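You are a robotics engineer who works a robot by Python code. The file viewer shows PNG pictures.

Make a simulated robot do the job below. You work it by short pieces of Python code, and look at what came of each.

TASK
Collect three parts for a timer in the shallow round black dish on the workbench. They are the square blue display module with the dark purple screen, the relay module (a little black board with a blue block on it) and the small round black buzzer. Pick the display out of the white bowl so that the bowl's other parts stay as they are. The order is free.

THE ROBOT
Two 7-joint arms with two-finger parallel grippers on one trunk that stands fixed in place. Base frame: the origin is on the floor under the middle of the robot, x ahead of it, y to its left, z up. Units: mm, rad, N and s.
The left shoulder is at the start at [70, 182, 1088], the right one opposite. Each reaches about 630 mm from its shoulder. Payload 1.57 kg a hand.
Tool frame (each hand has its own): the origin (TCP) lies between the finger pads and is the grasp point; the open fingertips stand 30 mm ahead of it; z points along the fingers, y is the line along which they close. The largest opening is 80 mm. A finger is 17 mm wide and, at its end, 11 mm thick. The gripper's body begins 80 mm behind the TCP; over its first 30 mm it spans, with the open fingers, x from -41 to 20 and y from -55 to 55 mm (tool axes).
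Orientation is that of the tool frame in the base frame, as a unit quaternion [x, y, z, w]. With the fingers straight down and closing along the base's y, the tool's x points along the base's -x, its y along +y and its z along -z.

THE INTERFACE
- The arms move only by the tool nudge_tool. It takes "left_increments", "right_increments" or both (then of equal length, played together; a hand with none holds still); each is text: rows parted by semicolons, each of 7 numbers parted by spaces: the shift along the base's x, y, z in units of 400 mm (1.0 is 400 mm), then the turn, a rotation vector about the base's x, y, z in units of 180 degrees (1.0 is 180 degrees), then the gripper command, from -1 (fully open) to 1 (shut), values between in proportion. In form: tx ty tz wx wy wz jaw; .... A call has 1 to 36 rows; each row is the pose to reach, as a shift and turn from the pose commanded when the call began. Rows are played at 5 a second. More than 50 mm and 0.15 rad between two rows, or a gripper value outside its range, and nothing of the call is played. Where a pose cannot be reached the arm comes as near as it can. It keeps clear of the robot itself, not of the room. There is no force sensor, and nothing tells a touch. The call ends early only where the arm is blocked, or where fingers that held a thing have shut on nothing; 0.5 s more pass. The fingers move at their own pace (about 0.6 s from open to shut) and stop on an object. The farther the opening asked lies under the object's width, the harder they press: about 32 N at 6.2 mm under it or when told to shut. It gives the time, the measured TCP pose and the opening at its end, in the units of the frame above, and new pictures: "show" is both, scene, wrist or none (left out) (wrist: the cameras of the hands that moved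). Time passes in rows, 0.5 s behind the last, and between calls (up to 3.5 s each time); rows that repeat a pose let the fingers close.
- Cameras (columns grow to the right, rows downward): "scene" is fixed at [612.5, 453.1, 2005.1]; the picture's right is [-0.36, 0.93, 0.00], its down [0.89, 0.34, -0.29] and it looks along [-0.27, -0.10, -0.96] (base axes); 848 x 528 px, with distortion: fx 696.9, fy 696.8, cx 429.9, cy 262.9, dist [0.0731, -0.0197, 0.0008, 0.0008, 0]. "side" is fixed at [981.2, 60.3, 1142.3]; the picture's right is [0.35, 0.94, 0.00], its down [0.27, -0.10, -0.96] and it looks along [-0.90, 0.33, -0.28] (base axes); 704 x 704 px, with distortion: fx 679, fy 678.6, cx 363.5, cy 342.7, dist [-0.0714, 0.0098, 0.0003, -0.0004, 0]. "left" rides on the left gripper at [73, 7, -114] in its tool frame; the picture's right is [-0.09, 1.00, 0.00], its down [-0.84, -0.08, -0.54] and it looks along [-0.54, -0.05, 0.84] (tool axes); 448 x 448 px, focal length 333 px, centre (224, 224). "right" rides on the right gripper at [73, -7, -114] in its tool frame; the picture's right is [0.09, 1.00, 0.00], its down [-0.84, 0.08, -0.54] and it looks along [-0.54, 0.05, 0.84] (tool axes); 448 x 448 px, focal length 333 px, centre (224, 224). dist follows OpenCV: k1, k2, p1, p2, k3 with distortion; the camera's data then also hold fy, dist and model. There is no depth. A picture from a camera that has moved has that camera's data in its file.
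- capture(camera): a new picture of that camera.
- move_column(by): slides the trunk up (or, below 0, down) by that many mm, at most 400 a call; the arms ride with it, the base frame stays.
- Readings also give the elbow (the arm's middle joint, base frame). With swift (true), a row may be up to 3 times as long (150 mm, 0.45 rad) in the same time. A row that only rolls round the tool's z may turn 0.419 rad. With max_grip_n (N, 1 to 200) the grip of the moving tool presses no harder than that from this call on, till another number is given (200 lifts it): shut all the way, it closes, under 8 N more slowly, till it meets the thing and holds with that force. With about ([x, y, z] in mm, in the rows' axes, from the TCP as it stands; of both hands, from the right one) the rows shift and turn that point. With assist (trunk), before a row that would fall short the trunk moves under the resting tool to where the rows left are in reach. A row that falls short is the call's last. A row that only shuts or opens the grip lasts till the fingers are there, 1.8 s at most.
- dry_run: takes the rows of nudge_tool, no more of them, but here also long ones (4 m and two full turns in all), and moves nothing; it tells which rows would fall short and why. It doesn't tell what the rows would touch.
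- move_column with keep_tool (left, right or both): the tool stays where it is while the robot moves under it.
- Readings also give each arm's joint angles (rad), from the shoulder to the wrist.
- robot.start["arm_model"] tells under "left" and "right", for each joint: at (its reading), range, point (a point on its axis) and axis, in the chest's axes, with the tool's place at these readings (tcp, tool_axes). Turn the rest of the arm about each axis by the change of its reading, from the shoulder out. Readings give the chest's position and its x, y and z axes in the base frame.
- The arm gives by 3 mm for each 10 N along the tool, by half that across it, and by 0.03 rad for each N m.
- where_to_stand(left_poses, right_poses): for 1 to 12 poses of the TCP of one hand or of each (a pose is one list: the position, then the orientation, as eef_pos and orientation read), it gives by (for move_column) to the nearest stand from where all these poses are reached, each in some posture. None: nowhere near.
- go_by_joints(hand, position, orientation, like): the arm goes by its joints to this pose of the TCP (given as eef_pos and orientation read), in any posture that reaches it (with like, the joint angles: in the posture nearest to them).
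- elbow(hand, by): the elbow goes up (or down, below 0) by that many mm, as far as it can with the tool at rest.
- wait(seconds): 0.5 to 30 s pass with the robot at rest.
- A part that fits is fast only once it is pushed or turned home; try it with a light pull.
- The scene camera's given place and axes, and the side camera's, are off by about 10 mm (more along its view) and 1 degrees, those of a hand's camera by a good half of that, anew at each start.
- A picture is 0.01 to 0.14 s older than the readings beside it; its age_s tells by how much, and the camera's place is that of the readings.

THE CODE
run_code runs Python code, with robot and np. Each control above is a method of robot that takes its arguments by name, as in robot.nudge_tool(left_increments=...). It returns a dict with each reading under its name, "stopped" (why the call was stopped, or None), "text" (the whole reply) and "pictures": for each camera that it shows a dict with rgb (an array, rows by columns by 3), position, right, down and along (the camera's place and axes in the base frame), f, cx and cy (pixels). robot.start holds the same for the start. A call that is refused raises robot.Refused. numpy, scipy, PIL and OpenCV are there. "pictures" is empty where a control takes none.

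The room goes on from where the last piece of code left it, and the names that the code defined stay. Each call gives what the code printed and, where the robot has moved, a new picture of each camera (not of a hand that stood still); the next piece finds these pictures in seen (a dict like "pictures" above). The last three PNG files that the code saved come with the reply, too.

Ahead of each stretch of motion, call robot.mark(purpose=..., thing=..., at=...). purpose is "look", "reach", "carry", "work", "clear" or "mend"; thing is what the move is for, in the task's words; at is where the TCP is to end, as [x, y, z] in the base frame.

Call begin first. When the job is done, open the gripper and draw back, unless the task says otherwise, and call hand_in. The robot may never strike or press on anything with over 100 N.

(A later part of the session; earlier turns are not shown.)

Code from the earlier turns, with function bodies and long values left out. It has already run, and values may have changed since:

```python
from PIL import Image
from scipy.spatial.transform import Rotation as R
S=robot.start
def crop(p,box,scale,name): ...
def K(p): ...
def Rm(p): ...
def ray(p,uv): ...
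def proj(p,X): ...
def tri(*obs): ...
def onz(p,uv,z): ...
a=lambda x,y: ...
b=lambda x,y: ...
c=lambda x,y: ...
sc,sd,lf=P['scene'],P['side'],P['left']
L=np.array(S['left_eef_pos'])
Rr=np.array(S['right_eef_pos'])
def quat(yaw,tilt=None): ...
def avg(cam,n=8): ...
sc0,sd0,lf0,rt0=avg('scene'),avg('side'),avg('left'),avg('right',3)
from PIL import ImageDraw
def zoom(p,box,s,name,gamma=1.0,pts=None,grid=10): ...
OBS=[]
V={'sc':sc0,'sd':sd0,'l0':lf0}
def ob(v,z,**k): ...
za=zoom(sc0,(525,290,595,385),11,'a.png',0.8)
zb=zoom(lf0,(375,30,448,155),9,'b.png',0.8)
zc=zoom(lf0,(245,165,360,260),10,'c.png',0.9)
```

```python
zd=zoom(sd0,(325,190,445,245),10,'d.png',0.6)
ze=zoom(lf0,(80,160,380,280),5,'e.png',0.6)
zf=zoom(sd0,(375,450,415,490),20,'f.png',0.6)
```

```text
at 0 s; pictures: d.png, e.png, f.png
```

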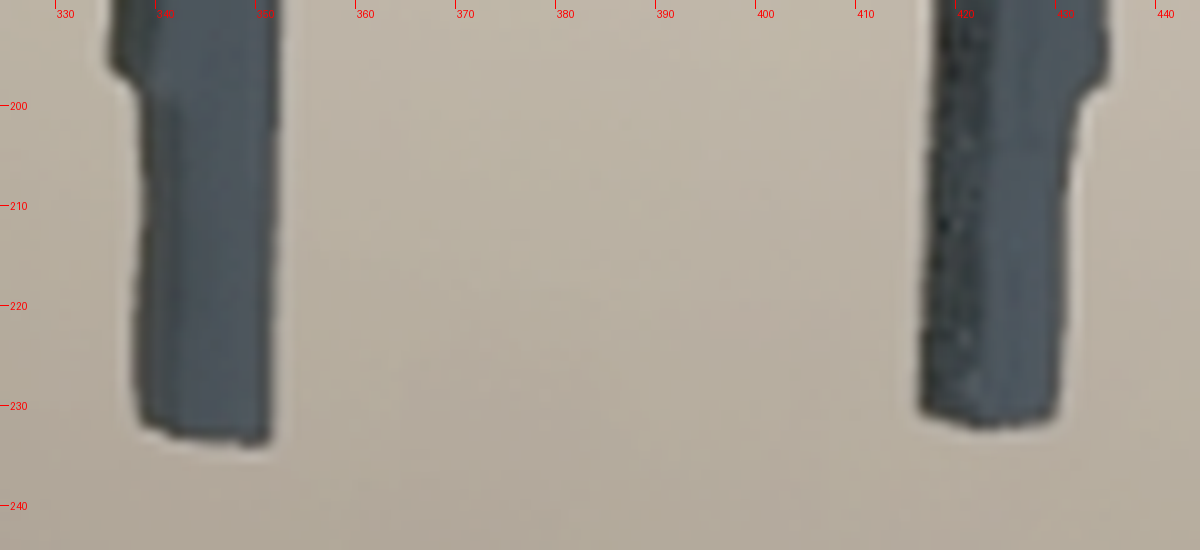

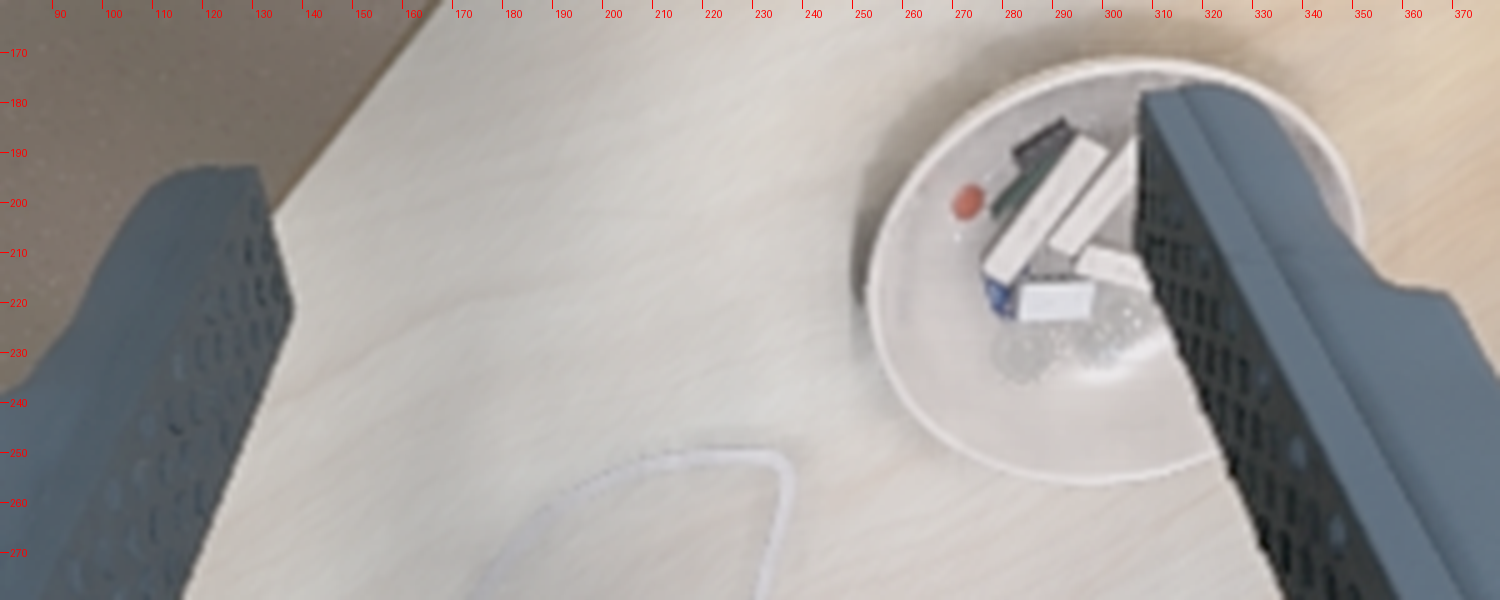

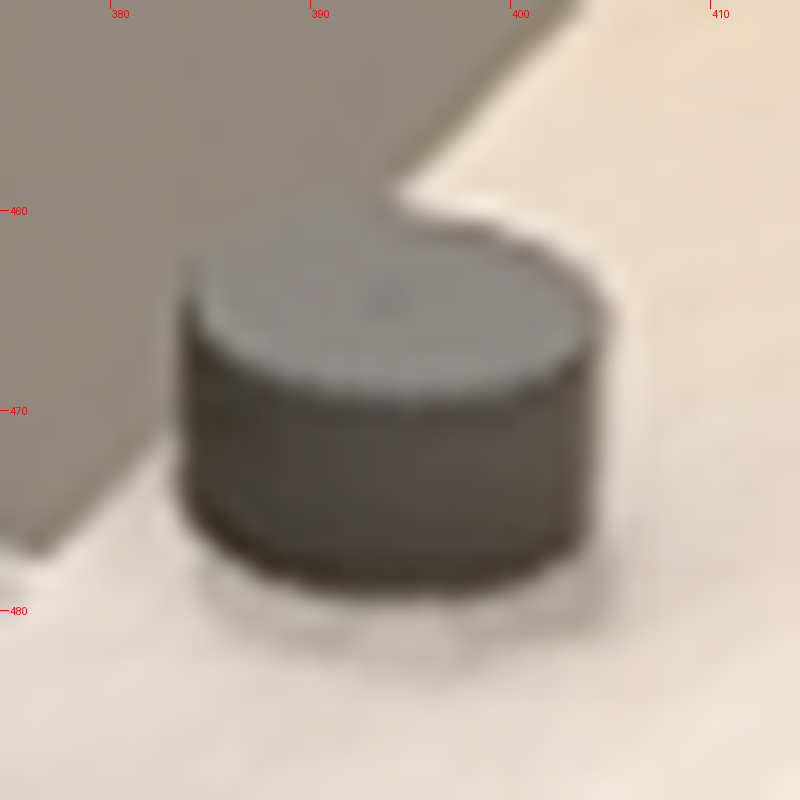

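```python
from scipy.optimize import least_squares
ob('sc',za,rA=(413,650),rB=(316,888),rC=(466,955),rD=(559,717),bA=(428,703),bB=(388,812),bC=(482,852),bD=(528,742))
ob('l0',zb,rA=(490,738),rB=(401,1032),bA=(565,836),bB=(524,971),bC=(634,968))
ob('l0',zc,red=(287,354),r2a=(512,218),r2b=(568,255),r2c=(316,485),r2d=(368,520),r3c=(495,492))
ob('sd',zf,buz=(388,301)); ob('l0',c,buz=(114,305)); ob('sc',a,buz=(280,124))
I=lambda x,y:(x,y)
ob('sc',I,corner=(603,205.6),ptop=(718,247),lel=(665.5,112)); ob('sd',I,corner=(463,389),ptop=(612.3,195.7),lel=(499,82.3))
ob('sc',I,usb=(302,422.5));ob('l0',I,usb=(166,297)); V['r0']=rt0; ob('r0',I,usb=(302,309))
def pose(r,h='left'): return np.array(r[h+'_eef_pos'],float),R.from_quat(r[h+'_orientation'])
KNOWN={}
p0,q0=pose(S)
for n,t in dict(t1=(8,-40,30),t2=(-8,-40,30),t3=(8,40,30),t4=(-8,40,30)).items(): KNOWN[n]=(p0+q0.apply(t),0.7)
ob('l0',ze,t1=(258,168),t2=(295,310),t3=(1142,92),t4=(1136,245))
ob('sd',zd,t2=(272,446),t3=(918,412),t4=(978,430))
pr,qr=pose(S,'right')
KNOWN['u1']=(pr+qr.apply((0,-45,30)),2);KNOWN['u2']=(pr+qr.apply((0,45,30)),2)
ob('sd',I,u1=(46,262.5),u2=(145,259)); ob('sc',I,u2=(291,166))
CAM={'sc':'scene','sd':'side','l0':'left','r0':'right'}
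def corr(p,d):
    p=dict(p); M=Rm(p); p['position']=np.array(p['position'])+M@d[:3]; M=M@R.from_rotvec(d[3:]/1000).as_matrix()
    p['right'],p['down'],p['along']=M.T; return p
cams=['scene','side','left','right']
SAMEZ=[('rA','rB',.5),('rB','rC',.5),('rA','corner',3),('usb','rA',5)]
def BA(verbose=True):
    global D,PT
    cnt={}
    for v,n,uv in OBS: cnt.setdefault(n,[]).append((V[v],uv))
    names=[n for n in cnt if len(cnt[n])>1 or n in KNOWN]
    X0=np.array([KNOWN[n][0] if n in KNOWN else tri(*cnt[n])[0] for n in names])
    idx={n:i for i,n in enumerate(names)}
    byv={}
    for v,n,uv in OBS:
        if n in idx: byv.setdefault(v,[]).append((idx[n],uv))
    sig=np.array([[8,8,15,15,15,15]]*2+[[4,4,6,9,9,9]]*2,float)
    def f(x,det=False):
        d=x[:24].reshape(4,6);X=x[24:].reshape(-1,3);r=[(d/sig).ravel()]
        for v,l in byv.items():
            e=(proj(corr(V[v],d[cams.index(CAM[v])]),X[[i for i,_ in l]])-np.array([u for _,u in l]))
            r.append(e.ravel()/0.6)
            if det: print(v,'rms',np.sqrt((e**2).mean()).round(2),[(names[i],e[k].round(1)) for k,(i,_) in enumerate(l) if np.abs(e[k]).max()>1.2])
        for n,(k,s) in KNOWN.items():
            if n in idx: r.append((X[idx[n]]-k)/s)
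        r.append([(X[idx[a_],2]-X[idx[b_],2])/s for a_,b_,s in SAMEZ])
        return np.concatenate(r)
    s=least_squares(f,np.r_[np.zeros(24),X0.ravel()],loss='soft_l1',f_scale=2)
    f(s.x,True)
    D=dict(zip(cams,s.x[:24].reshape(4,6)));PT=dict(zip(names,s.x[24:].reshape(-1,3)))
    for k in D: print(k,D[k])
    if verbose:
        for n in PT: print(n,PT[n],(PT[n]-KNOWN[n][0]) if n in KNOWN else '')
BA()
C=lambda v:corr(V[v],D[CAM[v]])
```

```text
sd rms 0.13 []
sc rms 0.24 []
l0 rms 0.19 []
r0 rms 0.02 []
scene [ 1.53  2.52 -4.19 -8.64 -4.93  4.25]
side [  1.22   3.12  13.45   7.42   1.47 -23.45]
left [ 2.68 -4.16  5.28  5.32  2.67  2.21]
right [-0.57 -0.41  0.53  1.36 -1.83  0.15]
rA [340.06 595.48 762.57] 
rB [382.   592.82 762.56] 
rC [383.37 618.81 762.53] 
bA [350.22 599.94 777.75] 
bB [368.7  598.76 778.1 ] 
bC [369.47 613.91 778.  ] 
bD [350.2  616.04 777.25] 
dA [434.15 447.21 777.98] 
dB [464.59 451.94 777.87] 
dC [460.4  483.1  781.54] 
dD [428.29 479.23 780.63] 
sA [432.82 455.52 779.71] 
sB [462.38 459.29 780.14] 
sC [459.89 475.94 781.94] 
sD [430.23 472.38 781.3 ] 
r1a [416.02 448.22 781.7 ] 
r1b [421.13 455.47 780.92] 
r2a [422.14 430.45 776.24] 
r2b [427.73 437.63 777.14] 
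r3a [471.72 469.43 776.9 ] 
r3b [479.96 466.29 776.84] 
r3c [465.55 430.1  776.21] 
red [443.53 400.08 770.44] 
r2c [460.47 403.12 778.7 ] 
r2d [465.54 410.18 781.  ] 
buz [297.71 359.67 775.32] 
corner [ 50.42 585.25 761.  ] 
ptop [ 200.24  715.8  1082.92] 
lel [ 118.22  572.12 1228.77] 
usb [622.11 213.07 764.64] 
t1 [ 280.4   302.02 1049.  ] [ 0.08 -0.5   0.21]
t2 [ 296.18  301.79 1048.61] [-0.14 -0.76 -0.15]
t3 [ 280.22  382.91 1048.65] [0.06 0.38 0.01]
t4 [ 296.17  383.02 1048.62] [0.01 0.47 0.02]
u1 [ 275.14    1.82 1026.55] [-0.1   0.32  0.45]
u2 [ 275.74   93.2  1026.25] [0.5  1.7  0.15]
at 0 s; pictures: none, as the robot has not moved
```

```python
def fitcircle(obs,x0,fixz=None):
    def f(x):
        r=[]
        z=x[2] if fixz is None else fixz
        t=np.linspace(0,2*np.pi,1440); X=np.c_[x[0]+x[3]*np.cos(t),x[1]+x[3]*np.sin(t),np.full_like(t,z)]
        for v,uvs in obs:
            U=proj(C(v),X)
            for uv in uvs:
                d=np.linalg.norm(U-uv,axis=1);i=d.argmin();tt=U[(i+1)%1440]-U[i-1];tt/=np.linalg.norm(tt)
                e=np.array(uv)-U[i]; r.append(e[0]*tt[1]-e[1]*tt[0])
        return r
    s=least_squares(f,x0,diff_step=1e-4); return s.x,np.sqrt(np.mean(s.fun**2)).round(2)
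zs=lambda x,y:(500+x/11-.5,420+y/11-.5)
print('rim',fitcircle([('sd',[zs(*p) for p in [(120,198),(330,111),(560,152),(694,265),(470,352),(250,305)]]),('sc',[za(*p) for p in [(128,280),(320,84),(538,295),(340,486)]]),('l0',[zb(*p) for p in [(470,76),(305,653),(103,440),(600,480),(230,190)]])],[280,570,774,33]))
print('floor',fitcircle([('sd',[zs(*p) for p in [(175,248),(330,207),(520,240),(625,312)]]),('sc',[za(*p) for p in [(149,290),(315,130),(497,305),(335,464)]]),('l0',[zb(*p) for p in [(410,116),(574,280),(280,596),(480,495)]])],[280,570,763,29]))
print('bowl',fitcircle([('sd',[b(*p) for p in [(448,420),(720,288),(1124,490),(880,618),(600,560),(1000,360)]]),('sc',[a(*p) for p in [(104,700),(338,467),(572,700),(340,940)]]),('l0',[zc(*p) for p in [(620,62),(84,530),(530,920),(1080,420)]])],[445,440,800,66]))
print('buz',fitcircle([('sd',[zf(*p) for p in [(182,285),(607,318),(400,393),(480,228)]]),('l0',[c(*p) for p in [(72,303),(157,300),(114,348)]])],[298,359,775,12]))
print('buz bottom',fitcircle([('sd',[zf(*p) for p in [(178,480),(596,520),(400,598),(260,565)]]),('l0',[c(*p) for p in [(114,251)]])],[298,359,762,12]))
print('edge',[onz(C('sc'),u,761) for u in [(0,470),(300,339),(603,206),(648,297)]])
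AM=S['arm_model']['left']; CH=np.array(S['chest position']); CA=np.array(S['chest axes']).T
def fk(q,dz=0,allp=False):
    Rt=np.eye(3);t=np.zeros(3);pts=[]
    for i in range(7):
        p=np.array(AM['point'][i]);ax=np.array(AM['axis'][i]);ax=ax/np.linalg.norm(ax)
        pts.append(Rt@p+t)
        Ri=R.from_rotvec(ax*(q[i]-AM['at'][i])).as_matrix()
        t=t+Rt@(p-Ri@p);Rt=Rt@Ri
    o=CH+[0,0,dz]
    pos=CA@(Rt@np.array(AM['tcp'])+t)+o; M=CA@Rt@np.array(AM['tool_axes']).T
    if allp: return pos,M,np.array(pts)@CA.T+o
    return pos,M
print(fk(S['left_joint angles'],0,True))
for e in (0.035,0.2,0.3,0.4,0.6,0.8):
    q=np.array(AM['at']);q[3]=e;pts=fk(q,0,True)[2];print(e,np.linalg.norm(pts[5]-pts[1]))
```

```text
rim (array([290.03, 563.89, 775.66,  33.45]), np.float64(0.3))
floor (array([289.65, 563.84, 765.18,  28.09]), np.float64(0.26))
bowl (array([456.76, 436.02, 801.81,  66.9 ]), np.float64(0.5))
buz (array([297.6 , 360.07, 774.95,  12.53]), np.float64(0.24))
buz bottom (array([297.84, 359.85, 762.37,  12.55]), np.float64(0.12))
edge [array([ 866.04, -229.24,  761.  ]), array([489.36, 149.41, 761.  ]), array([ 51.31, 585.8 , 761.  ]), array([193.14, 712.97, 761.  ])]
(array([ 286.62,  340.21, 1079.2 ]), array([[-1., -0., -0.],
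       [-0.,  1.,  0.],
       [ 0.,  0., -1.]]), array([[  70.1 ,  129.4 , 1087.92],
       [  70.1 ,  181.7 , 1087.91],
       [  71.78,  235.21, 1125.66],
       [  96.87,  355.48, 1219.35],
       [ 157.33,  363.12, 1250.2 ],
       [ 286.73,  340.13, 1289.2 ],
       [ 286.67,  340.12, 1234.2 ]]))
0.035 420.7520565703024
0.2 422.4046515061809
0.3 422.00987908482307
0.4 420.5619429709953
0.6 414.52375774525575
0.8 404.35072049214205
at 0 s; pictures: none, as the robot has not moved
```

```python
def ori(close_deg,tilt,side=0):
    # closing axis (tool y) at close_deg from base x; camera on the far (+y) side; wrist leans to -y by tilt, to -x by side
    return R.from_euler('z',close_deg,degrees=True)*R.from_euler('y',-side,degrees=True)*R.from_euler('x',tilt,degrees=True)*quat(-90)
RNG=np.array(AM['range'])
def ik(pos,rot,dz,q0):
    def f(q):
        p,M=fk(q,dz); return np.r_[p+[1.7,2.4,-.5]-pos,200*R.from_matrix(M@rot.as_matrix().T).as_rotvec(),0.3*(q-q0)]
    s=least_squares(f,np.clip(q0,RNG[:,0]+.01,RNG[:,1]-.01),bounds=(RNG[:,0],RNG[:,1])); return s.x,np.linalg.norm(s.fun[:6]).round(2),fk(s.x,dz,True)[2][3]
def tcp(tip,rot): return np.array(tip,float)-rot.apply([0,0,30])
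q=np.array(S['left_joint angles'])
poses=[]
for n,tip,r in [('disp',(447,468,780),ori(7,28,2.5)),('dish',(290,562,768),ori(0,23,2)),('relay',(364,609,772),ori(-3,36)),('dish',(292,573,778),ori(-3,36)),('buz',(298,360,768),ori(-40,10)),('dish',(290,548,777),ori(0,10))]:
    p=tcp(tip,r); print(n,r.as_matrix().T.round(2).tolist(),np.linalg.norm(p-r.apply([0,0,210])-[71.8,184.1,993]).round(1),ik(p,r,-95,q))
    poses.append(list(p)+list(r.as_quat())); print(robot.where_to_stand(left_poses=poses[-1:])['text'])
print(robot.where_to_stand(left_poses=poses)['text'])
LAST=S; JAW=-1.0
def jaw(w): return float(np.clip(1-2*w/80,-1,1))
def rows(way,rot=None,w=None,n=None,speed=150,wspan=(0,1),rspan=(0,1),blend=25):
    p0,r0=pose(LAST); pts=[p0]+[np.array(x,float) for x in way]
    path=[pts[0]]
    for i in range(1,len(pts)-1):
        A,B,Cc=pts[i-1:i+2]; d=min(blend,np.linalg.norm(B-A)/2,np.linalg.norm(Cc-B)/2)
        s_=B+(A-B)/np.linalg.norm(A-B)*d; e=B+(Cc-B)/np.linalg.norm(Cc-B)*d
        path+=[(1-t)**2*s_+2*t*(1-t)*B+t*t*e for t in np.linspace(0,1,12)]
    path=np.array(path+[pts[-1]]); s=np.r_[0,np.cumsum(np.linalg.norm(np.diff(path,axis=0),axis=1)+1e-9)]
    rv=np.zeros(3) if rot is None else (rot*r0.inv()).as_rotvec()
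    if n is None: n=int(np.clip(np.ceil(max(s[-1]/speed*5*1.5,np.linalg.norm(rv)*1.5/0.135/(rspan[1]-rspan[0]))),3,36))
    j1=JAW if w is None else jaw(w); out=[]
    for k in range(1,n+1):
        t=k/n;u=t*t*(3-2*t)
        p=np.array([np.interp(u*s[-1],s,path[:,i]) for i in range(3)])
        ur=np.clip((u-rspan[0])/(rspan[1]-rspan[0]),0,1);uw=np.clip((u-wspan[0])/(wspan[1]-wspan[0]),0,1)
        out.append(' '.join('%.6f'%v for v in [*((p-p0)/400),*(rv*ur/np.pi),JAW+(j1-JAW)*uw]))
    return '; '.join(out),j1
def report(r):
    p,q=pose(r); print('t',r['time'],'stop',r['stopped'],'tcp',p,'tip',p+q.apply([0,0,30]),'w',r['left_grip_width'],'q',r['left_joint angles'],'elbow',r['left_elbow'],'chest',r['chest position'])
def go(way,rot=None,w=None,dry=False,kw={},**k):
    global LAST,JAW
    t,j=rows(way,rot,w,**k)
    if dry: print(robot.dry_run(left_increments=t)['text']); return
    LAST=robot.nudge_tool(left_increments=t,**kw);JAW=j;report(LAST)
    p,q=pose(LAST); print(' err',p-way[-1],None if rot is None else np.degrees((q*rot.inv()).as_rotvec()))
```

```text
disp [[-0.13, 0.87, 0.47], [0.99, 0.12, 0.04], [-0.02, 0.47, -0.88]] 416.5 (array([-1.15,  2.57,  0.27,  0.82,  2.09, -1.12, -1.46]), np.float64(9.53), array([ 249.16,  295.61, 1049.06]))
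by: None
dish [[-0.01, 0.92, 0.39], [1.0, 0.0, 0.03], [0.03, 0.39, -0.92]] 353.6 (array([-0.35,  1.52,  0.39,  1.37,  1.13, -1.49, -1.77]), np.float64(0.0), array([ 88.67, 400.24, 983.54]))
by: -100.0
relay [[0.04, 0.81, 0.59], [1.0, -0.05, 0.0], [0.03, 0.59, -0.81]] 403.1 (array([-1.12,  2.16,  0.29,  0.82,  1.75, -0.93, -1.78]), np.float64(0.0), array([ 193.89,  359.32, 1029.26]))
by: None
dish [[0.04, 0.81, 0.59], [1.0, -0.05, 0.0], [0.03, 0.59, -0.81]] 327.5 (array([-0.26,  2.02, -0.35,  1.58,  1.33, -0.99, -1.36]), np.float64(0.0), array([ 113.1 ,  381.63, 1072.74]))
by: -100.0
buz [[0.63, 0.75, 0.17], [0.77, -0.64, 0.0], [0.11, 0.13, -0.98]] 246.2 (array([-0.33,  1.45,  0.47,  2.11,  1.37, -1.7 , -1.8 ]), np.float64(0.0), array([ 83.66, 399.72, 971.08]))
by: 0.0
dish [[-0.0, 0.98, 0.17], [1.0, 0.0, 0.0], [-0.0, 0.17, -0.98]] 389.7 (array([-0.54,  1.84,  0.22,  1.01,  1.79, -1.34, -2.03]), np.float64(0.0), array([ 121.32,  390.8 , 1035.92]))
by: -100.0
by: None
at 0 s; pictures: scene, side
```

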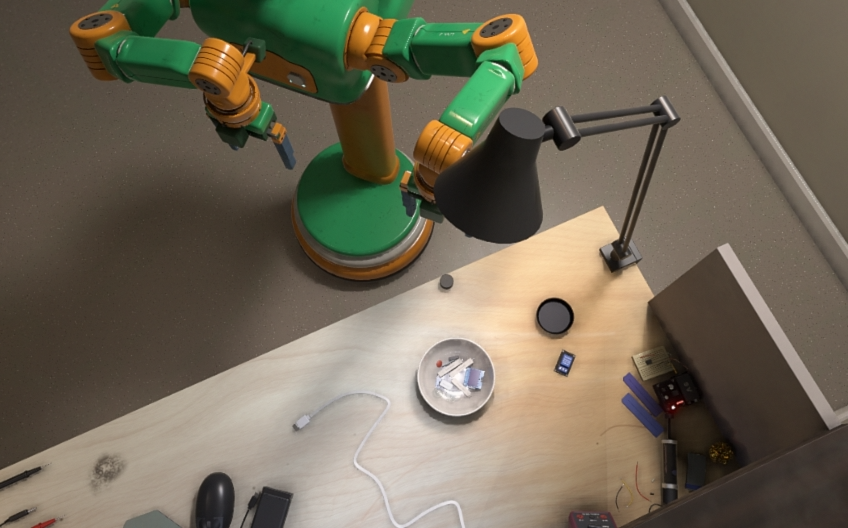

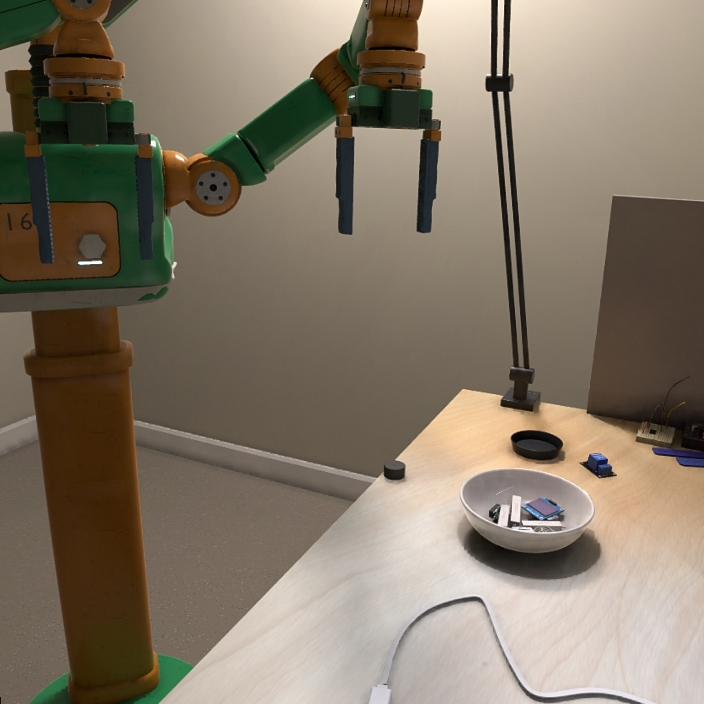

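```python
qb=np.array([2.0,0.7,-1.6,0.9,1.5,-1.1,-1.5])
rng=np.random.default_rng(0)
for n,tip,r in [('disp',(447,468,780),ori(7,28,2.5)),('relay',(364,609,772),ori(-3,36))]:
    p=tcp(tip,r)
    for i in range(14):
        s=ik(p,r,-95,rng.uniform(RNG[:,0],RNG[:,1])*0.7)
        if s[1]<0.5: print(n,s)
    go([p],r,dry=True)
for side in (2.5,4,6,8,10,12):
    r=ori(7,28,side);p=tcp((447,468,780),r)
    print(side,np.linalg.norm(p-r.apply([0,0,210])-[71.8,184.1,993]).round(1),robot.where_to_stand(left_poses=[list(p)+list(r.as_quat())])['text'])
```

```text
disp (array([ 1.81,  0.58, -2.57,  0.55, -1.22,  1.28,  1.6 ]), np.float64(0.01), array([ 258.35,  291.37, 1019.93]))
disp (array([ 1.64,  0.17,  1.81,  0.55, -2.23, -1.21, -2.05]), np.float64(0.01), array([ 281.76,  239.37, 1001.55]))
disp (array([ 1.42,  0.2 ,  1.03,  0.55, -1.4 , -1.43, -2.1 ]), np.float64(0.0), array([279.75, 243.72, 972.95]))
disp (array([ 1.33,  0.59, -0.63,  0.55, -2.86,  1.67,  1.4 ]), np.float64(0.0), array([257.69, 292.58, 966.28]))
disp (array([ 1.36,  0.25,  0.77,  0.55, -1.12, -1.51, -2.08]), np.float64(0.0), array([276.93, 249.95, 965.33]))
disp (array([ 1.29,  0.35,  0.31,  0.55, -0.66, -1.62, -1.99]), np.float64(0.0), array([270.59, 264.01, 957.9 ]))
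disp (array([ 1.28,  0.39,  0.17,  0.55, -0.5 , -1.64, -1.96]), np.float64(0.0), array([268.33, 269.02, 957.21]))
disp (array([ 1.32,  0.57, -0.53,  0.55,  0.19, -1.67, -1.76]), np.float64(0.0), array([258.82, 290.18, 964.44]))
disp (array([ 1.35,  0.6 , -0.68,  0.55,  0.33, -1.66, -1.73]), np.float64(0.0), array([257.27, 293.64, 967.79]))
disp (array([ 1.35,  0.6 , -0.7 ,  0.55,  0.35, -1.66, -1.72]), np.float64(0.01), array([257.1 , 294.01, 968.17]))
left hand would fall short: row 13, 14, 15, 16, 17 (row 13: joint 1, 2 at its end (1 is at the shoulder); short by 25.0 mm and 0.105 rad; the last pose is in reach with the trunk moved by -50.0 mm; with assist the robot looks for a place from which the rows are in reach)
relay (array([1.24, 0.44, 1.12, 0.82, 1.96, 1.19, 0.42]), np.float64(0.0), array([252.16, 292.67, 940.6 ]))
relay (array([ 0.94,  0.73,  0.31,  0.82, -0.29, -1.47, -2.41]), np.float64(0.0), array([209.88, 332.91, 916.81]))
relay (array([ 0.93,  0.97, -0.27,  0.82,  0.26, -1.47, -2.15]), np.float64(0.0), array([185.75, 358.67, 933.72]))
relay (array([ 1.95,  1.06, -2.57,  0.82, -1.61,  1.02,  1.37]), np.float64(0.01), array([ 185.68,  366.55, 1018.78]))
relay (array([1.26, 0.43, 1.16, 0.82, 1.91, 1.16, 0.41]), np.float64(0.0), array([253.95, 291.17, 943.8 ]))
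relay (array([ 1.21,  0.45,  1.06,  0.82, -1.11, -1.22, -2.71]), np.float64(0.0), array([249.62, 294.92, 936.76]))
relay (array([1.52, 0.39, 1.64, 0.82, 1.35, 0.91, 0.39]), np.float64(0.0), array([263.35, 285.19, 980.89]))
relay (array([1.55, 0.39, 1.69, 0.82, 1.28, 0.88, 0.4 ]), np.float64(0.0), array([263.36, 285.57, 985.22]))
relay (array([-1.1 ,  2.2 ,  0.18,  0.82, -1.29,  0.88,  1.35]), np.float64(0.0), array([ 197.88,  355.63, 1033.08]))
relay (array([ 0.94,  0.99, -0.31,  0.82, -2.85,  1.47,  1.01]), np.float64(0.0), array([184.53, 359.96, 935.27]))
left hand would fall short: row 15, 16, 17, 18, 19, 20 (row 15: joint 1 at its end (1 is at the shoulder); short by 4.0 mm and 0.017 rad; another posture of the arm reaches the last pose; with assist the robot looks for a place from which the rows are in reach)
2.5 416.5 by: None
4 411.2 by: None
6 404.2 by: None
8 397.2 by: -100.0
10 390.2 by: -100.0
12 383.4 by: -100.0
at 0 s; pictures: scene, side
```

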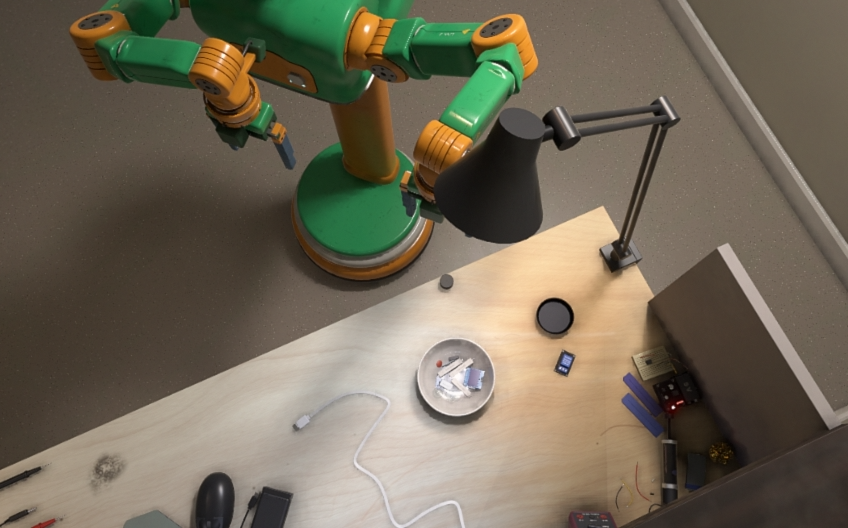

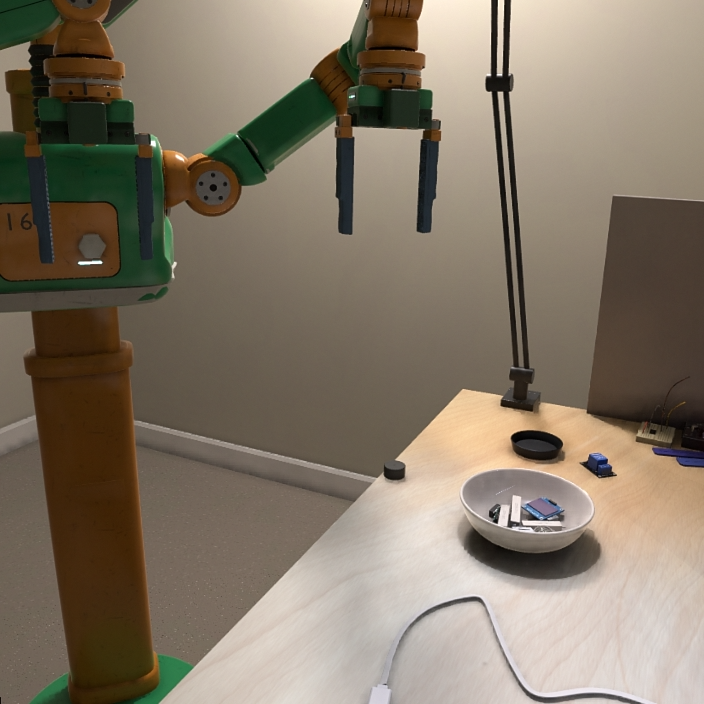

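```python
rD=ori(7,27,3)
pre=tcp((443,436,862),rD)
qs=np.array(S['left_joint angles'])
for seed in ([1.5,0.8,-1.2,0.9,0.9,-1.5,-1.6],[1.8,0.8,-1.6,0.9,1.4,-1.4,-1.5]):
    qg,e,el=ik(pre,rD,-90,np.array(seed));print(qg,e,el)
    for t in np.linspace(0,1,9):
        p,M,pts=fk(qs+(qg-qs)*t,-90,True);print('  ',p.round(),M[:,2].round(2),pts[3].round(),pts[5].round())
```

```text
[ 1.66  0.7  -1.26  0.75  0.85 -1.86 -1.56] 0.0 [ 248.88  306.96 1021.2 ]
   [287. 340. 989.] [-0.  0. -1.] [  97.  355. 1129.] [ 287.  340. 1199.]
   [278. 401. 969.] [ 0.1  -0.05 -0.99] [  76.  379. 1095.] [ 258.  412. 1178.]
   [272. 442. 928.] [ 0.13 -0.1  -0.99] [  71.  394. 1054.] [ 244.  464. 1135.]
   [278. 459. 878.] [ 0.12 -0.15 -0.98] [  84.  400. 1016.] [ 252.  491. 1084.]
   [297. 456. 834.] [ 0.07 -0.17 -0.98] [111. 397. 987.] [ 282.  492. 1040.]
   [327. 443. 806.] [ 0.   -0.13 -0.99] [147. 385. 972.] [ 326.  471. 1014.]
   [365. 430. 802.] [-0.05 -0.01 -1.  ] [187. 366. 973.] [ 375.  432. 1012.]
   [405. 422. 828.] [-0.06  0.2  -0.98] [223. 339. 990.] [ 417.  381. 1034.]
   [442. 420. 889.] [-0.01  0.46 -0.89] [ 249.  307. 1021.] [ 443.  324. 1076.]
[ 1.86  0.71 -1.78  0.75  1.25 -1.72 -1.48] 0.0 [ 243.81  307.86 1043.79]
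   [287. 340. 989.] [-0.  0. -1.] [  97.  355. 1129.] [ 287.  340. 1199.]
   [275. 397. 962.] [ 0.08 -0.1  -0.99] [  74.  379. 1094.] [ 258.  418. 1170.]
   [270. 429. 914.] [ 0.12 -0.2  -0.97] [  69.  394. 1052.] [ 246.  470. 1118.]
   [278. 435. 859.] [ 0.1  -0.27 -0.96] [  83.  400. 1014.] [ 258.  493. 1060.]
   [300. 423. 814.] [ 0.04 -0.3  -0.95] [113. 397. 986.] [ 292.  487. 1013.]
   [331. 406. 787.] [-0.04 -0.25 -0.97] [151. 384. 975.] [339. 460. 990.]
   [367. 397. 786.] [-0.09 -0.1  -0.99] [191. 364. 982.] [386. 418. 994.]
   [406. 402. 817.] [-0.08  0.15 -0.99] [ 224.  338. 1006.] [ 423.  371. 1024.]
   [442. 420. 889.] [-0.01  0.46 -0.89] [ 244.  308. 1044.] [ 443.  324. 1076.]
at 0 s; pictures: none, as the robot has not moved
```

```python
o1,d1=ray(C('sd'),(499.5,70));_,d2=ray(C('sd'),(500.6,0));nrm=np.cross(d1,d2)
o,d=ray(C('sc'),(561.5,128));print('head joint',o+d*((o1-o)@nrm)/(d@nrm))
zoom(sc0,(400,80,700,260),4,'a.png',0.6)
zoom(sd0,(300,0,560,130),5,'b.png',0.8)
g=sc0['rgb'].astype(float).mean(2)
for x in (585,595,640,650): print(x,g[98:142,x].round().astype(int).tolist())
```

```text
head joint [ 289.9   458.8  1422.33]
585 [111, 111, 111, 111, 110, 107, 108, 111, 110, 110, 116, 113, 111, 111, 112, 105, 88, 77, 70, 61, 54, 45, 36, 51, 98, 106, 113, 113, 114, 113, 91, 78, 71, 64, 58, 52, 44, 45, 78, 115, 115, 114, 114, 115]
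595 [110, 110, 110, 111, 111, 111, 111, 111, 111, 110, 110, 111, 111, 112, 100, 83, 74, 66, 58, 51, 40, 41, 75, 110, 113, 110, 105, 113, 98, 82, 75, 69, 62, 55, 48, 48, 78, 114, 114, 110, 114, 115, 115, 113]
640 [123, 117, 108, 106, 110, 112, 113, 112, 105, 88, 78, 69, 60, 49, 41, 59, 102, 113, 111, 112, 106, 90, 80, 74, 66, 59, 51, 49, 75, 112, 114, 112, 109, 112, 113, 113, 113, 113, 113, 113, 113, 112, 110, 109]
650 [108, 109, 113, 113, 113, 106, 72, 75, 81, 73, 63, 54, 43, 39, 76, 113, 112, 111, 110, 97, 79, 73, 67, 60, 52, 50, 76, 113, 114, 111, 112, 115, 113, 104, 83, 63, 53, 46, 40, 38, 36, 34, 33, 32]
at 0 s; pictures: a.png, b.png
```

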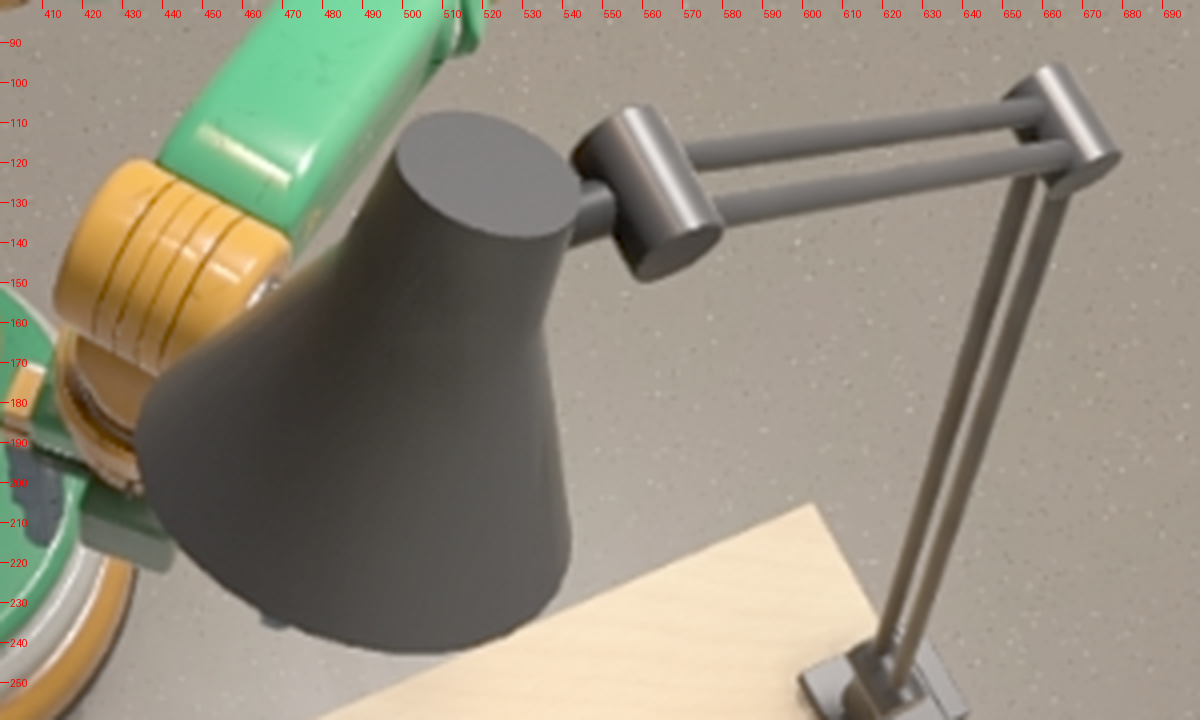

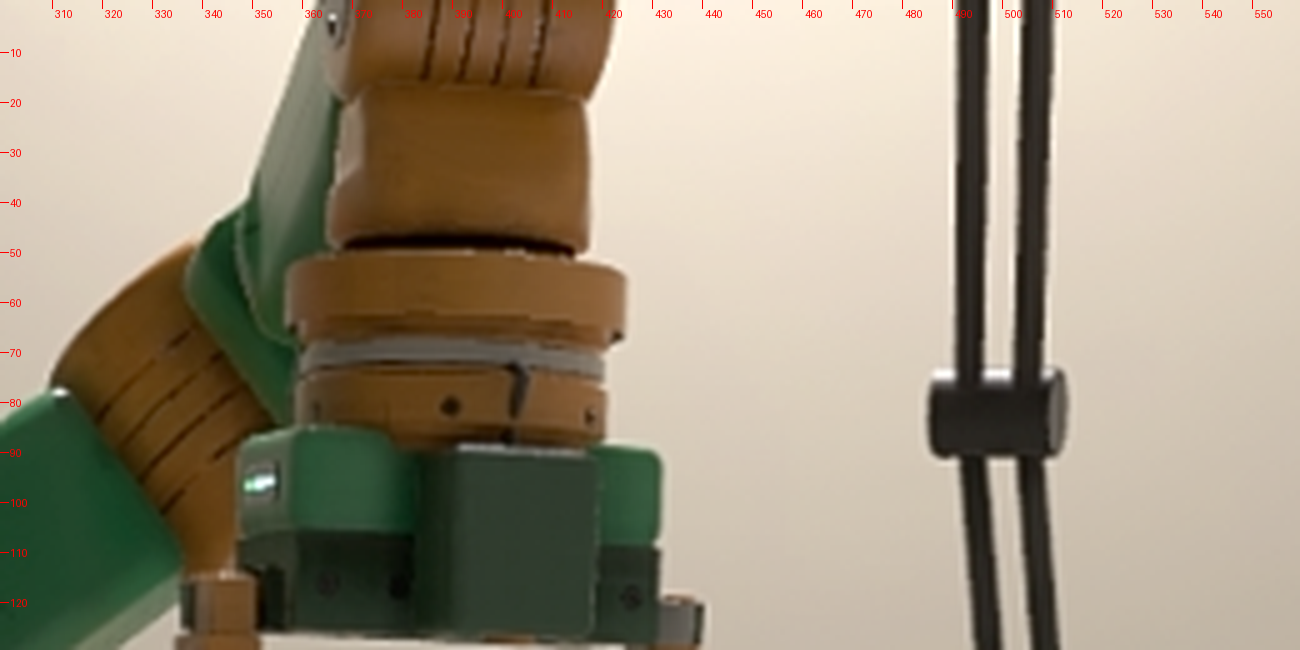

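```python
pre=tcp((415,452,935),rD)
qg,e,el=ik(pre,rD,-90,np.array([1.5,0.8,-1.2,0.9,0.9,-1.5,-1.6]));print(qg,e,el)
for t in np.linspace(0,1,9):
    p,M,pts=fk(qs+(qg-qs)*t,-90,True);print('  ',p.round(),M[:,2].round(2),pts[3].round(),pts[5].round())
robot.mark(purpose='reach',thing='display module',at=list(tcp((447,468,780),rD)))
LAST=robot.move_column(by=-90);report(LAST)
```

```text
[ 1.88  0.73 -1.28  0.72  0.81 -2.   -1.71] 0.0 [ 236.69  311.71 1057.41]
   [287. 340. 989.] [-0.  0. -1.] [  97.  355. 1129.] [ 287.  340. 1199.]
   [275. 403. 975.] [ 0.1  -0.04 -0.99] [  73.  378. 1095.] [ 253.  412. 1183.]
   [267. 444. 938.] [ 0.15 -0.1  -0.98] [  68.  393. 1056.] [ 235.  465. 1145.]
   [272. 461. 894.] [ 0.14 -0.15 -0.98] [  81.  400. 1019.] [ 242.  493. 1100.]
   [293. 460. 857.] [ 0.1  -0.17 -0.98] [109. 398. 993.] [ 272.  496. 1063.]
   [324. 449. 839.] [ 0.03 -0.13 -0.99] [147. 387. 983.] [ 317.  478. 1047.]
   [360. 439. 848.] [-0.02 -0.01 -1.  ] [186. 368. 992.] [ 364.  441. 1058.]
   [393. 435. 888.] [-0.03  0.2  -0.98] [ 218.  343. 1018.] [ 399.  393. 1094.]
   [414. 436. 962.] [-0.01  0.46 -0.89] [ 237.  312. 1057.] [ 415.  340. 1149.]
t 1.7 stop None tcp [289.1 341.2 990.5] tip [289.04 341.14 960.5 ] w 79.9 q [-0.047, 2.187, 0.377, 1.517, 2.199, -1.861, 0.178] elbow [99.5, 353.9, 1130.7] chest [2.5, 1.3, 998.6]
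at 2 s; pictures: scene, right, left, side
```

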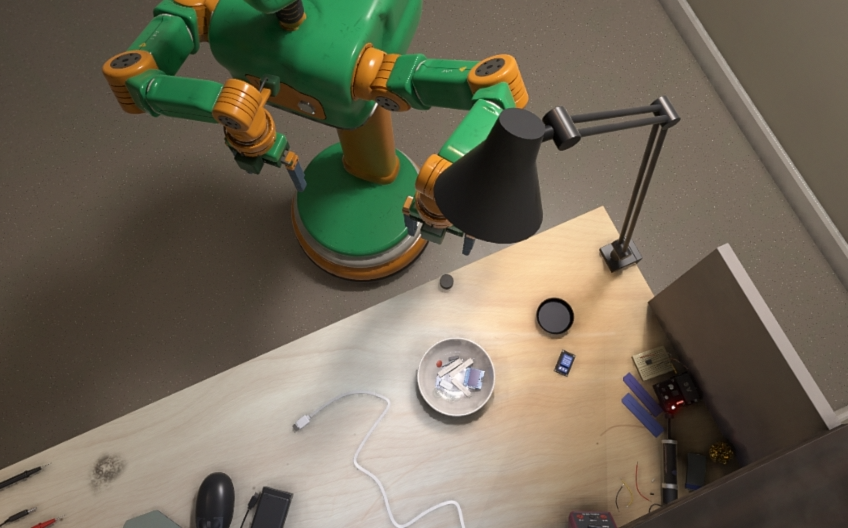

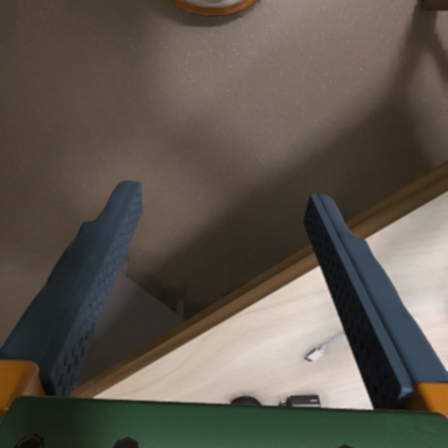

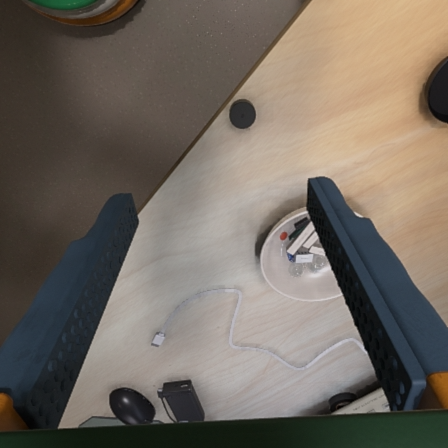

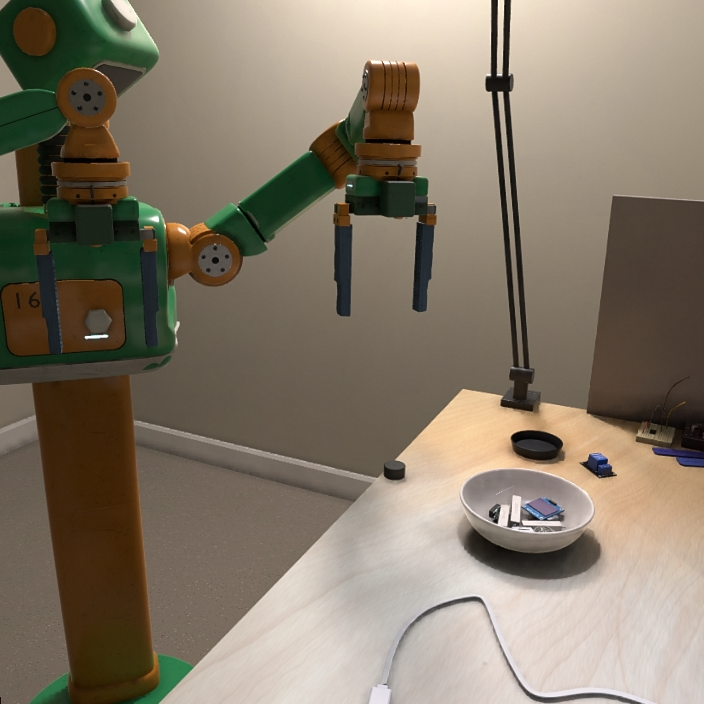

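```python
V['l1']=avg('left',6);CAM['l1']='left';sd1=avg('side',4);sc1=avg('scene',4);R1=LAST
qs=np.array(LAST['left_joint angles'])
for tip in [(415,452,935),(410,450,900),(420,455,880),(400,470,900),(380,470,910)]:
  for r_,nm in [(rD,'27'),(ori(7,15,0),'15'),(ori(7,5,0),'5')]:
    for j3 in (-1.2,-0.6,0):
        pre=tcp(tip,r_)
        qg,e,el=ik(pre,r_,-90,np.array([1.1-j3*.4,0.8,j3,0.9,-j3,-1.7,-1.9]))
        zs_=[fk(qs+(qg-qs)*t,-90)[0][2] for t in np.linspace(0,1,21)]
        if e<.1: print(tip,nm,qg,'minz',round(min(zs_)),'dip',round(pre[2]-min(zs_)))
z1=zoom(V['l1'],(220,90,340,280),6,'a.png',0.7)
z2=zoom(sd1,(325,280,445,330),10,'b.png',0.6)
z3=zoom(sc1,(395,195,485,265),10,'c.png',0.6)
```

```text
(415, 452, 935) 27 [ 1.91  0.74 -1.37  0.72  0.89 -1.98 -1.69] minz 836 dip 126
(415, 452, 935) 27 [ 1.87  0.73 -1.25  0.72  0.79 -2.01 -1.72] minz 839 dip 122
(415, 452, 935) 27 [ 1.87  0.73 -1.25  0.72  0.79 -2.01 -1.72] minz 839 dip 122
(410, 450, 900) 27 [ 1.77  0.87 -1.31  0.97  0.92 -1.99 -1.55] minz 838 dip 89
(410, 450, 900) 27 [ 1.75  0.86 -1.25  0.97  0.88 -2.01 -1.57] minz 839 dip 87
(410, 450, 900) 27 [ 1.75  0.86 -1.25  0.97  0.88 -2.01 -1.57] minz 839 dip 87
(420, 455, 880) 27 [ 1.72  0.84 -1.32  0.9   0.92 -1.91 -1.56] minz 823 dip 84
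(420, 455, 880) 27 [ 1.55  0.78 -0.91  0.9   0.6  -2.01 -1.67] minz 834 dip 73
(420, 455, 880) 27 [ 1.55  0.78 -0.91  0.9   0.6  -2.01 -1.67] minz 834 dip 73
(400, 470, 900) 27 [ 1.77  0.92 -1.3   0.97  0.91 -1.97 -1.61] minz 843 dip 84
(400, 470, 900) 27 [ 1.71  0.91 -1.16  0.97  0.81 -2.01 -1.64] minz 847 dip 80
(400, 470, 900) 27 [ 1.71  0.91 -1.16  0.97  0.81 -2.01 -1.64] minz 847 dip 80
(380, 470, 910) 27 [ 1.88  1.02 -1.44  1.13  1.03 -2.01 -1.55] minz 855 dip 82
(380, 470, 910) 27 [ 1.88  1.02 -1.44  1.13  1.03 -2.01 -1.55] minz 855 dip 82
(380, 470, 910) 27 [ 1.88  1.02 -1.44  1.13  1.03 -2.01 -1.55] minz 855 dip 82
(380, 470, 910) 15 [ 1.91  0.87 -1.31  0.63  0.98 -1.99 -1.86] minz 847 dip 91
(380, 470, 910) 15 [ 1.88  0.86 -1.22  0.63  0.91 -2.01 -1.87] minz 850 dip 89
(380, 470, 910) 15 [ 1.88  0.86 -1.22  0.63  0.91 -2.01 -1.87] minz 850 dip 89
at 2 s; pictures: a.png, b.png, c.png
```

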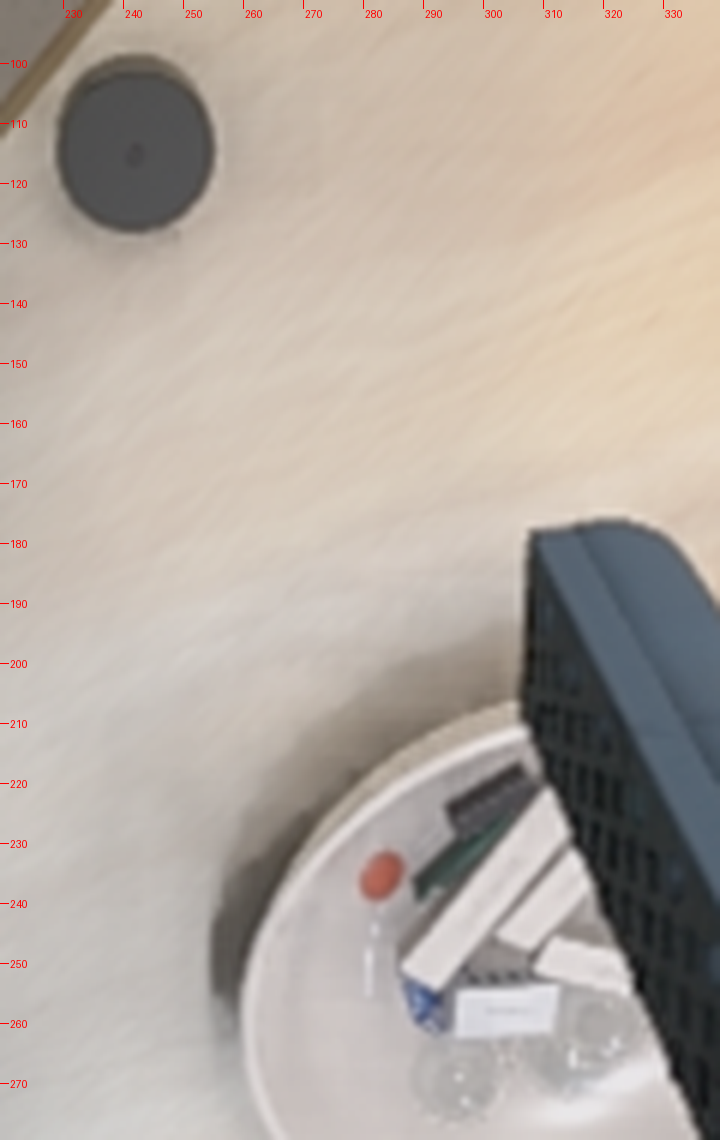

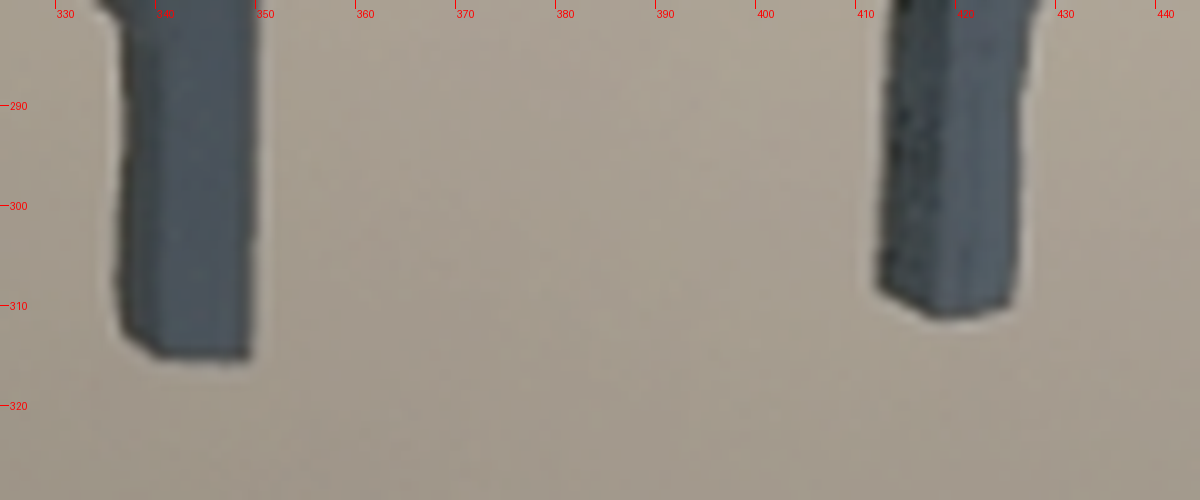

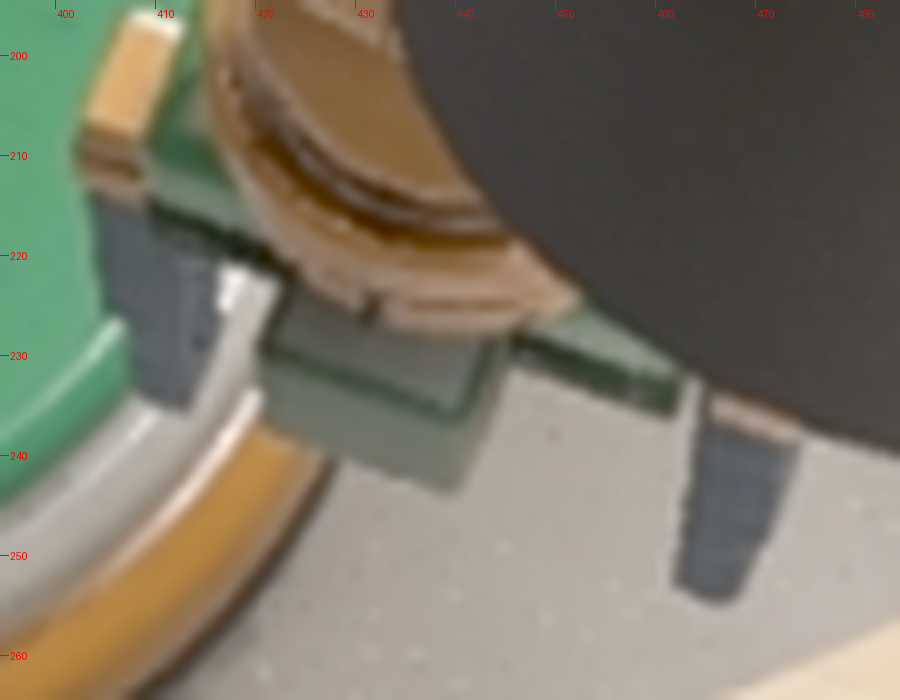

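```python
ob('l1',z1,buz=(136,154),red=(381,876),r2c=(402,967),r2d=(436,992),r3c=(531,971))
p1,q1=pose(R1)
for n,t in dict(v2=(-8,-40,30),v3=(8,40,30),v4=(-8,40,30)).items(): KNOWN[n]=(p1+q1.apply(t),0.7)
ob('sd',z2,v2=(252,362),v3=(876,287),v4=(935,320)); ob('sc',z3,v2=(190,414),v4=(674,588))
res=[]
for tip in [(x,y,z) for x in (360,385,410) for y in (450,480) for z in (850,875)]:
  for tl,sdl in ((27,3),(30,12),(36,6)):
    r_=ori(7,tl,sdl)
    pre=tcp(tip,r_)
    qg,e,el=ik(pre,r_,-90,np.array([1.2,1.1,-.7,1.2,.7,-1.7,-1.6]))
    cl=1e9;mz=1e9
    for t in np.linspace(0,1,21):
        p,M=fk(qs+(qg-qs)*t,-90);mz=min(mz,p[2])
        for s in (-51,51):
            f_=p+M@[0,s,30]; cl=min(cl,f_[2]-776,np.hypot(max(0,np.hypot(f_[0]-457,f_[1]-436)-75),f_[2]-802))
    if e<.1 and pre[2]-mz<48 and cl>25: print(tip,tl,sdl,qg,'minz',round(mz),'dip',round(pre[2]-mz),'cl',round(cl))
```

```text
(360, 450, 850) 27 3 [ 1.53  1.19 -1.21  1.51  1.04 -2.01 -1.31] minz 848 dip 29 cl 30
(360, 450, 850) 30 12 [ 1.18  1.26 -0.83  1.77  0.92 -2.01 -1.19] minz 862 dip 14 cl 48
(360, 450, 850) 36 6 [ 1.57  1.2  -1.36  1.68  0.97 -2.01 -1.14] minz 839 dip 35 cl 30
(360, 450, 875) 30 12 [ 1.54  1.28 -1.16  1.73  1.02 -2.01 -1.18] minz 870 dip 31 cl 57
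(360, 480, 850) 27 3 [ 1.35  1.17 -0.94  1.39  0.88 -2.01 -1.49] minz 854 dip 23 cl 40
(360, 480, 850) 30 12 [ 1.07  1.28 -0.69  1.66  0.85 -1.95 -1.33] minz 866 dip 9 cl 52
(360, 480, 850) 36 6 [ 1.31  1.2  -1.02  1.58  0.81 -2.01 -1.33] minz 850 dip 25 cl 39
(360, 480, 875) 27 3 [ 1.63  1.17 -1.21  1.34  0.98 -2.01 -1.5 ] minz 860 dip 42 cl 50
(360, 480, 875) 30 12 [ 1.26  1.27 -0.81  1.62  0.87 -2.01 -1.37] minz 880 dip 20 cl 65
(360, 480, 875) 36 6 [ 1.61  1.21 -1.29  1.55  0.91 -2.01 -1.33] minz 855 dip 44 cl 45
(385, 450, 850) 30 12 [ 1.22  1.14 -0.83  1.61  0.81 -2.01 -1.27] minz 853 dip 22 cl 37
(385, 450, 875) 30 12 [ 1.48  1.16 -1.08  1.57  0.92 -2.01 -1.26] minz 862 dip 39 cl 48
(385, 480, 850) 27 3 [ 1.33  1.01 -0.82  1.2   0.7  -2.01 -1.61] minz 845 dip 32 cl 29
(385, 480, 850) 30 12 [ 1.14  1.15 -0.71  1.51  0.74 -1.95 -1.41] minz 858 dip 18 cl 43
(385, 480, 850) 36 6 [ 1.28  1.06 -0.91  1.41  0.66 -2.01 -1.43] minz 841 dip 33 cl 30
(385, 480, 875) 30 12 [ 1.28  1.13 -0.77  1.47  0.74 -2.01 -1.46] minz 871 dip 30 cl 56
(410, 450, 850) 30 12 [ 1.21  0.99 -0.75  1.44  0.66 -2.01 -1.38] minz 844 dip 31 cl 27
(410, 450, 875) 30 12 [ 1.42  1.02 -0.96  1.4   0.77 -2.01 -1.36] minz 853 dip 47 cl 36
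(410, 480, 850) 30 12 [ 1.23  1.03 -0.75  1.33  0.65 -1.92 -1.48] minz 846 dip 29 cl 31
(410, 480, 875) 30 12 [ 1.33  1.   -0.76  1.28  0.62 -1.97 -1.54] minz 859 dip 42 cl 44
at 2 s; pictures: none, as the robot has not moved
```

```python
r_=ori(7,30,12);pre=tcp((410,478,873),r_)
qg,e,el=ik(pre,r_,-90,np.array([1.35,1.05,-.85,1.2,.7,-1.8,-1.6]));print(qg,e)
robot.mark(purpose='reach',thing='display module',at=list(pre))
LAST=robot.go_by_joints(hand='left',position=[float(v) for v in pre],orientation=[float(v) for v in r_.as_quat()],like=[float(v) for v in qg]);report(LAST)
R2=LAST;V['l2']=avg('left',6);CAM['l2']='left';sd2=avg('side',4);sc2=avg('scene',4)
```

```text
[ 1.37  1.03 -0.85  1.3   0.69 -1.95 -1.49] 0.0
t 4.8 stop None tcp [407.1 462.4 898.3] tip [410.7  477.88 872.85] w 79.9 q [1.367, 1.03, -0.843, 1.302, 0.689, -1.953, -1.492] elbow [198.2, 360.9, 990.0] chest [3.7, 0.3, 998.5]
at 5 s; pictures: scene, left, side
```

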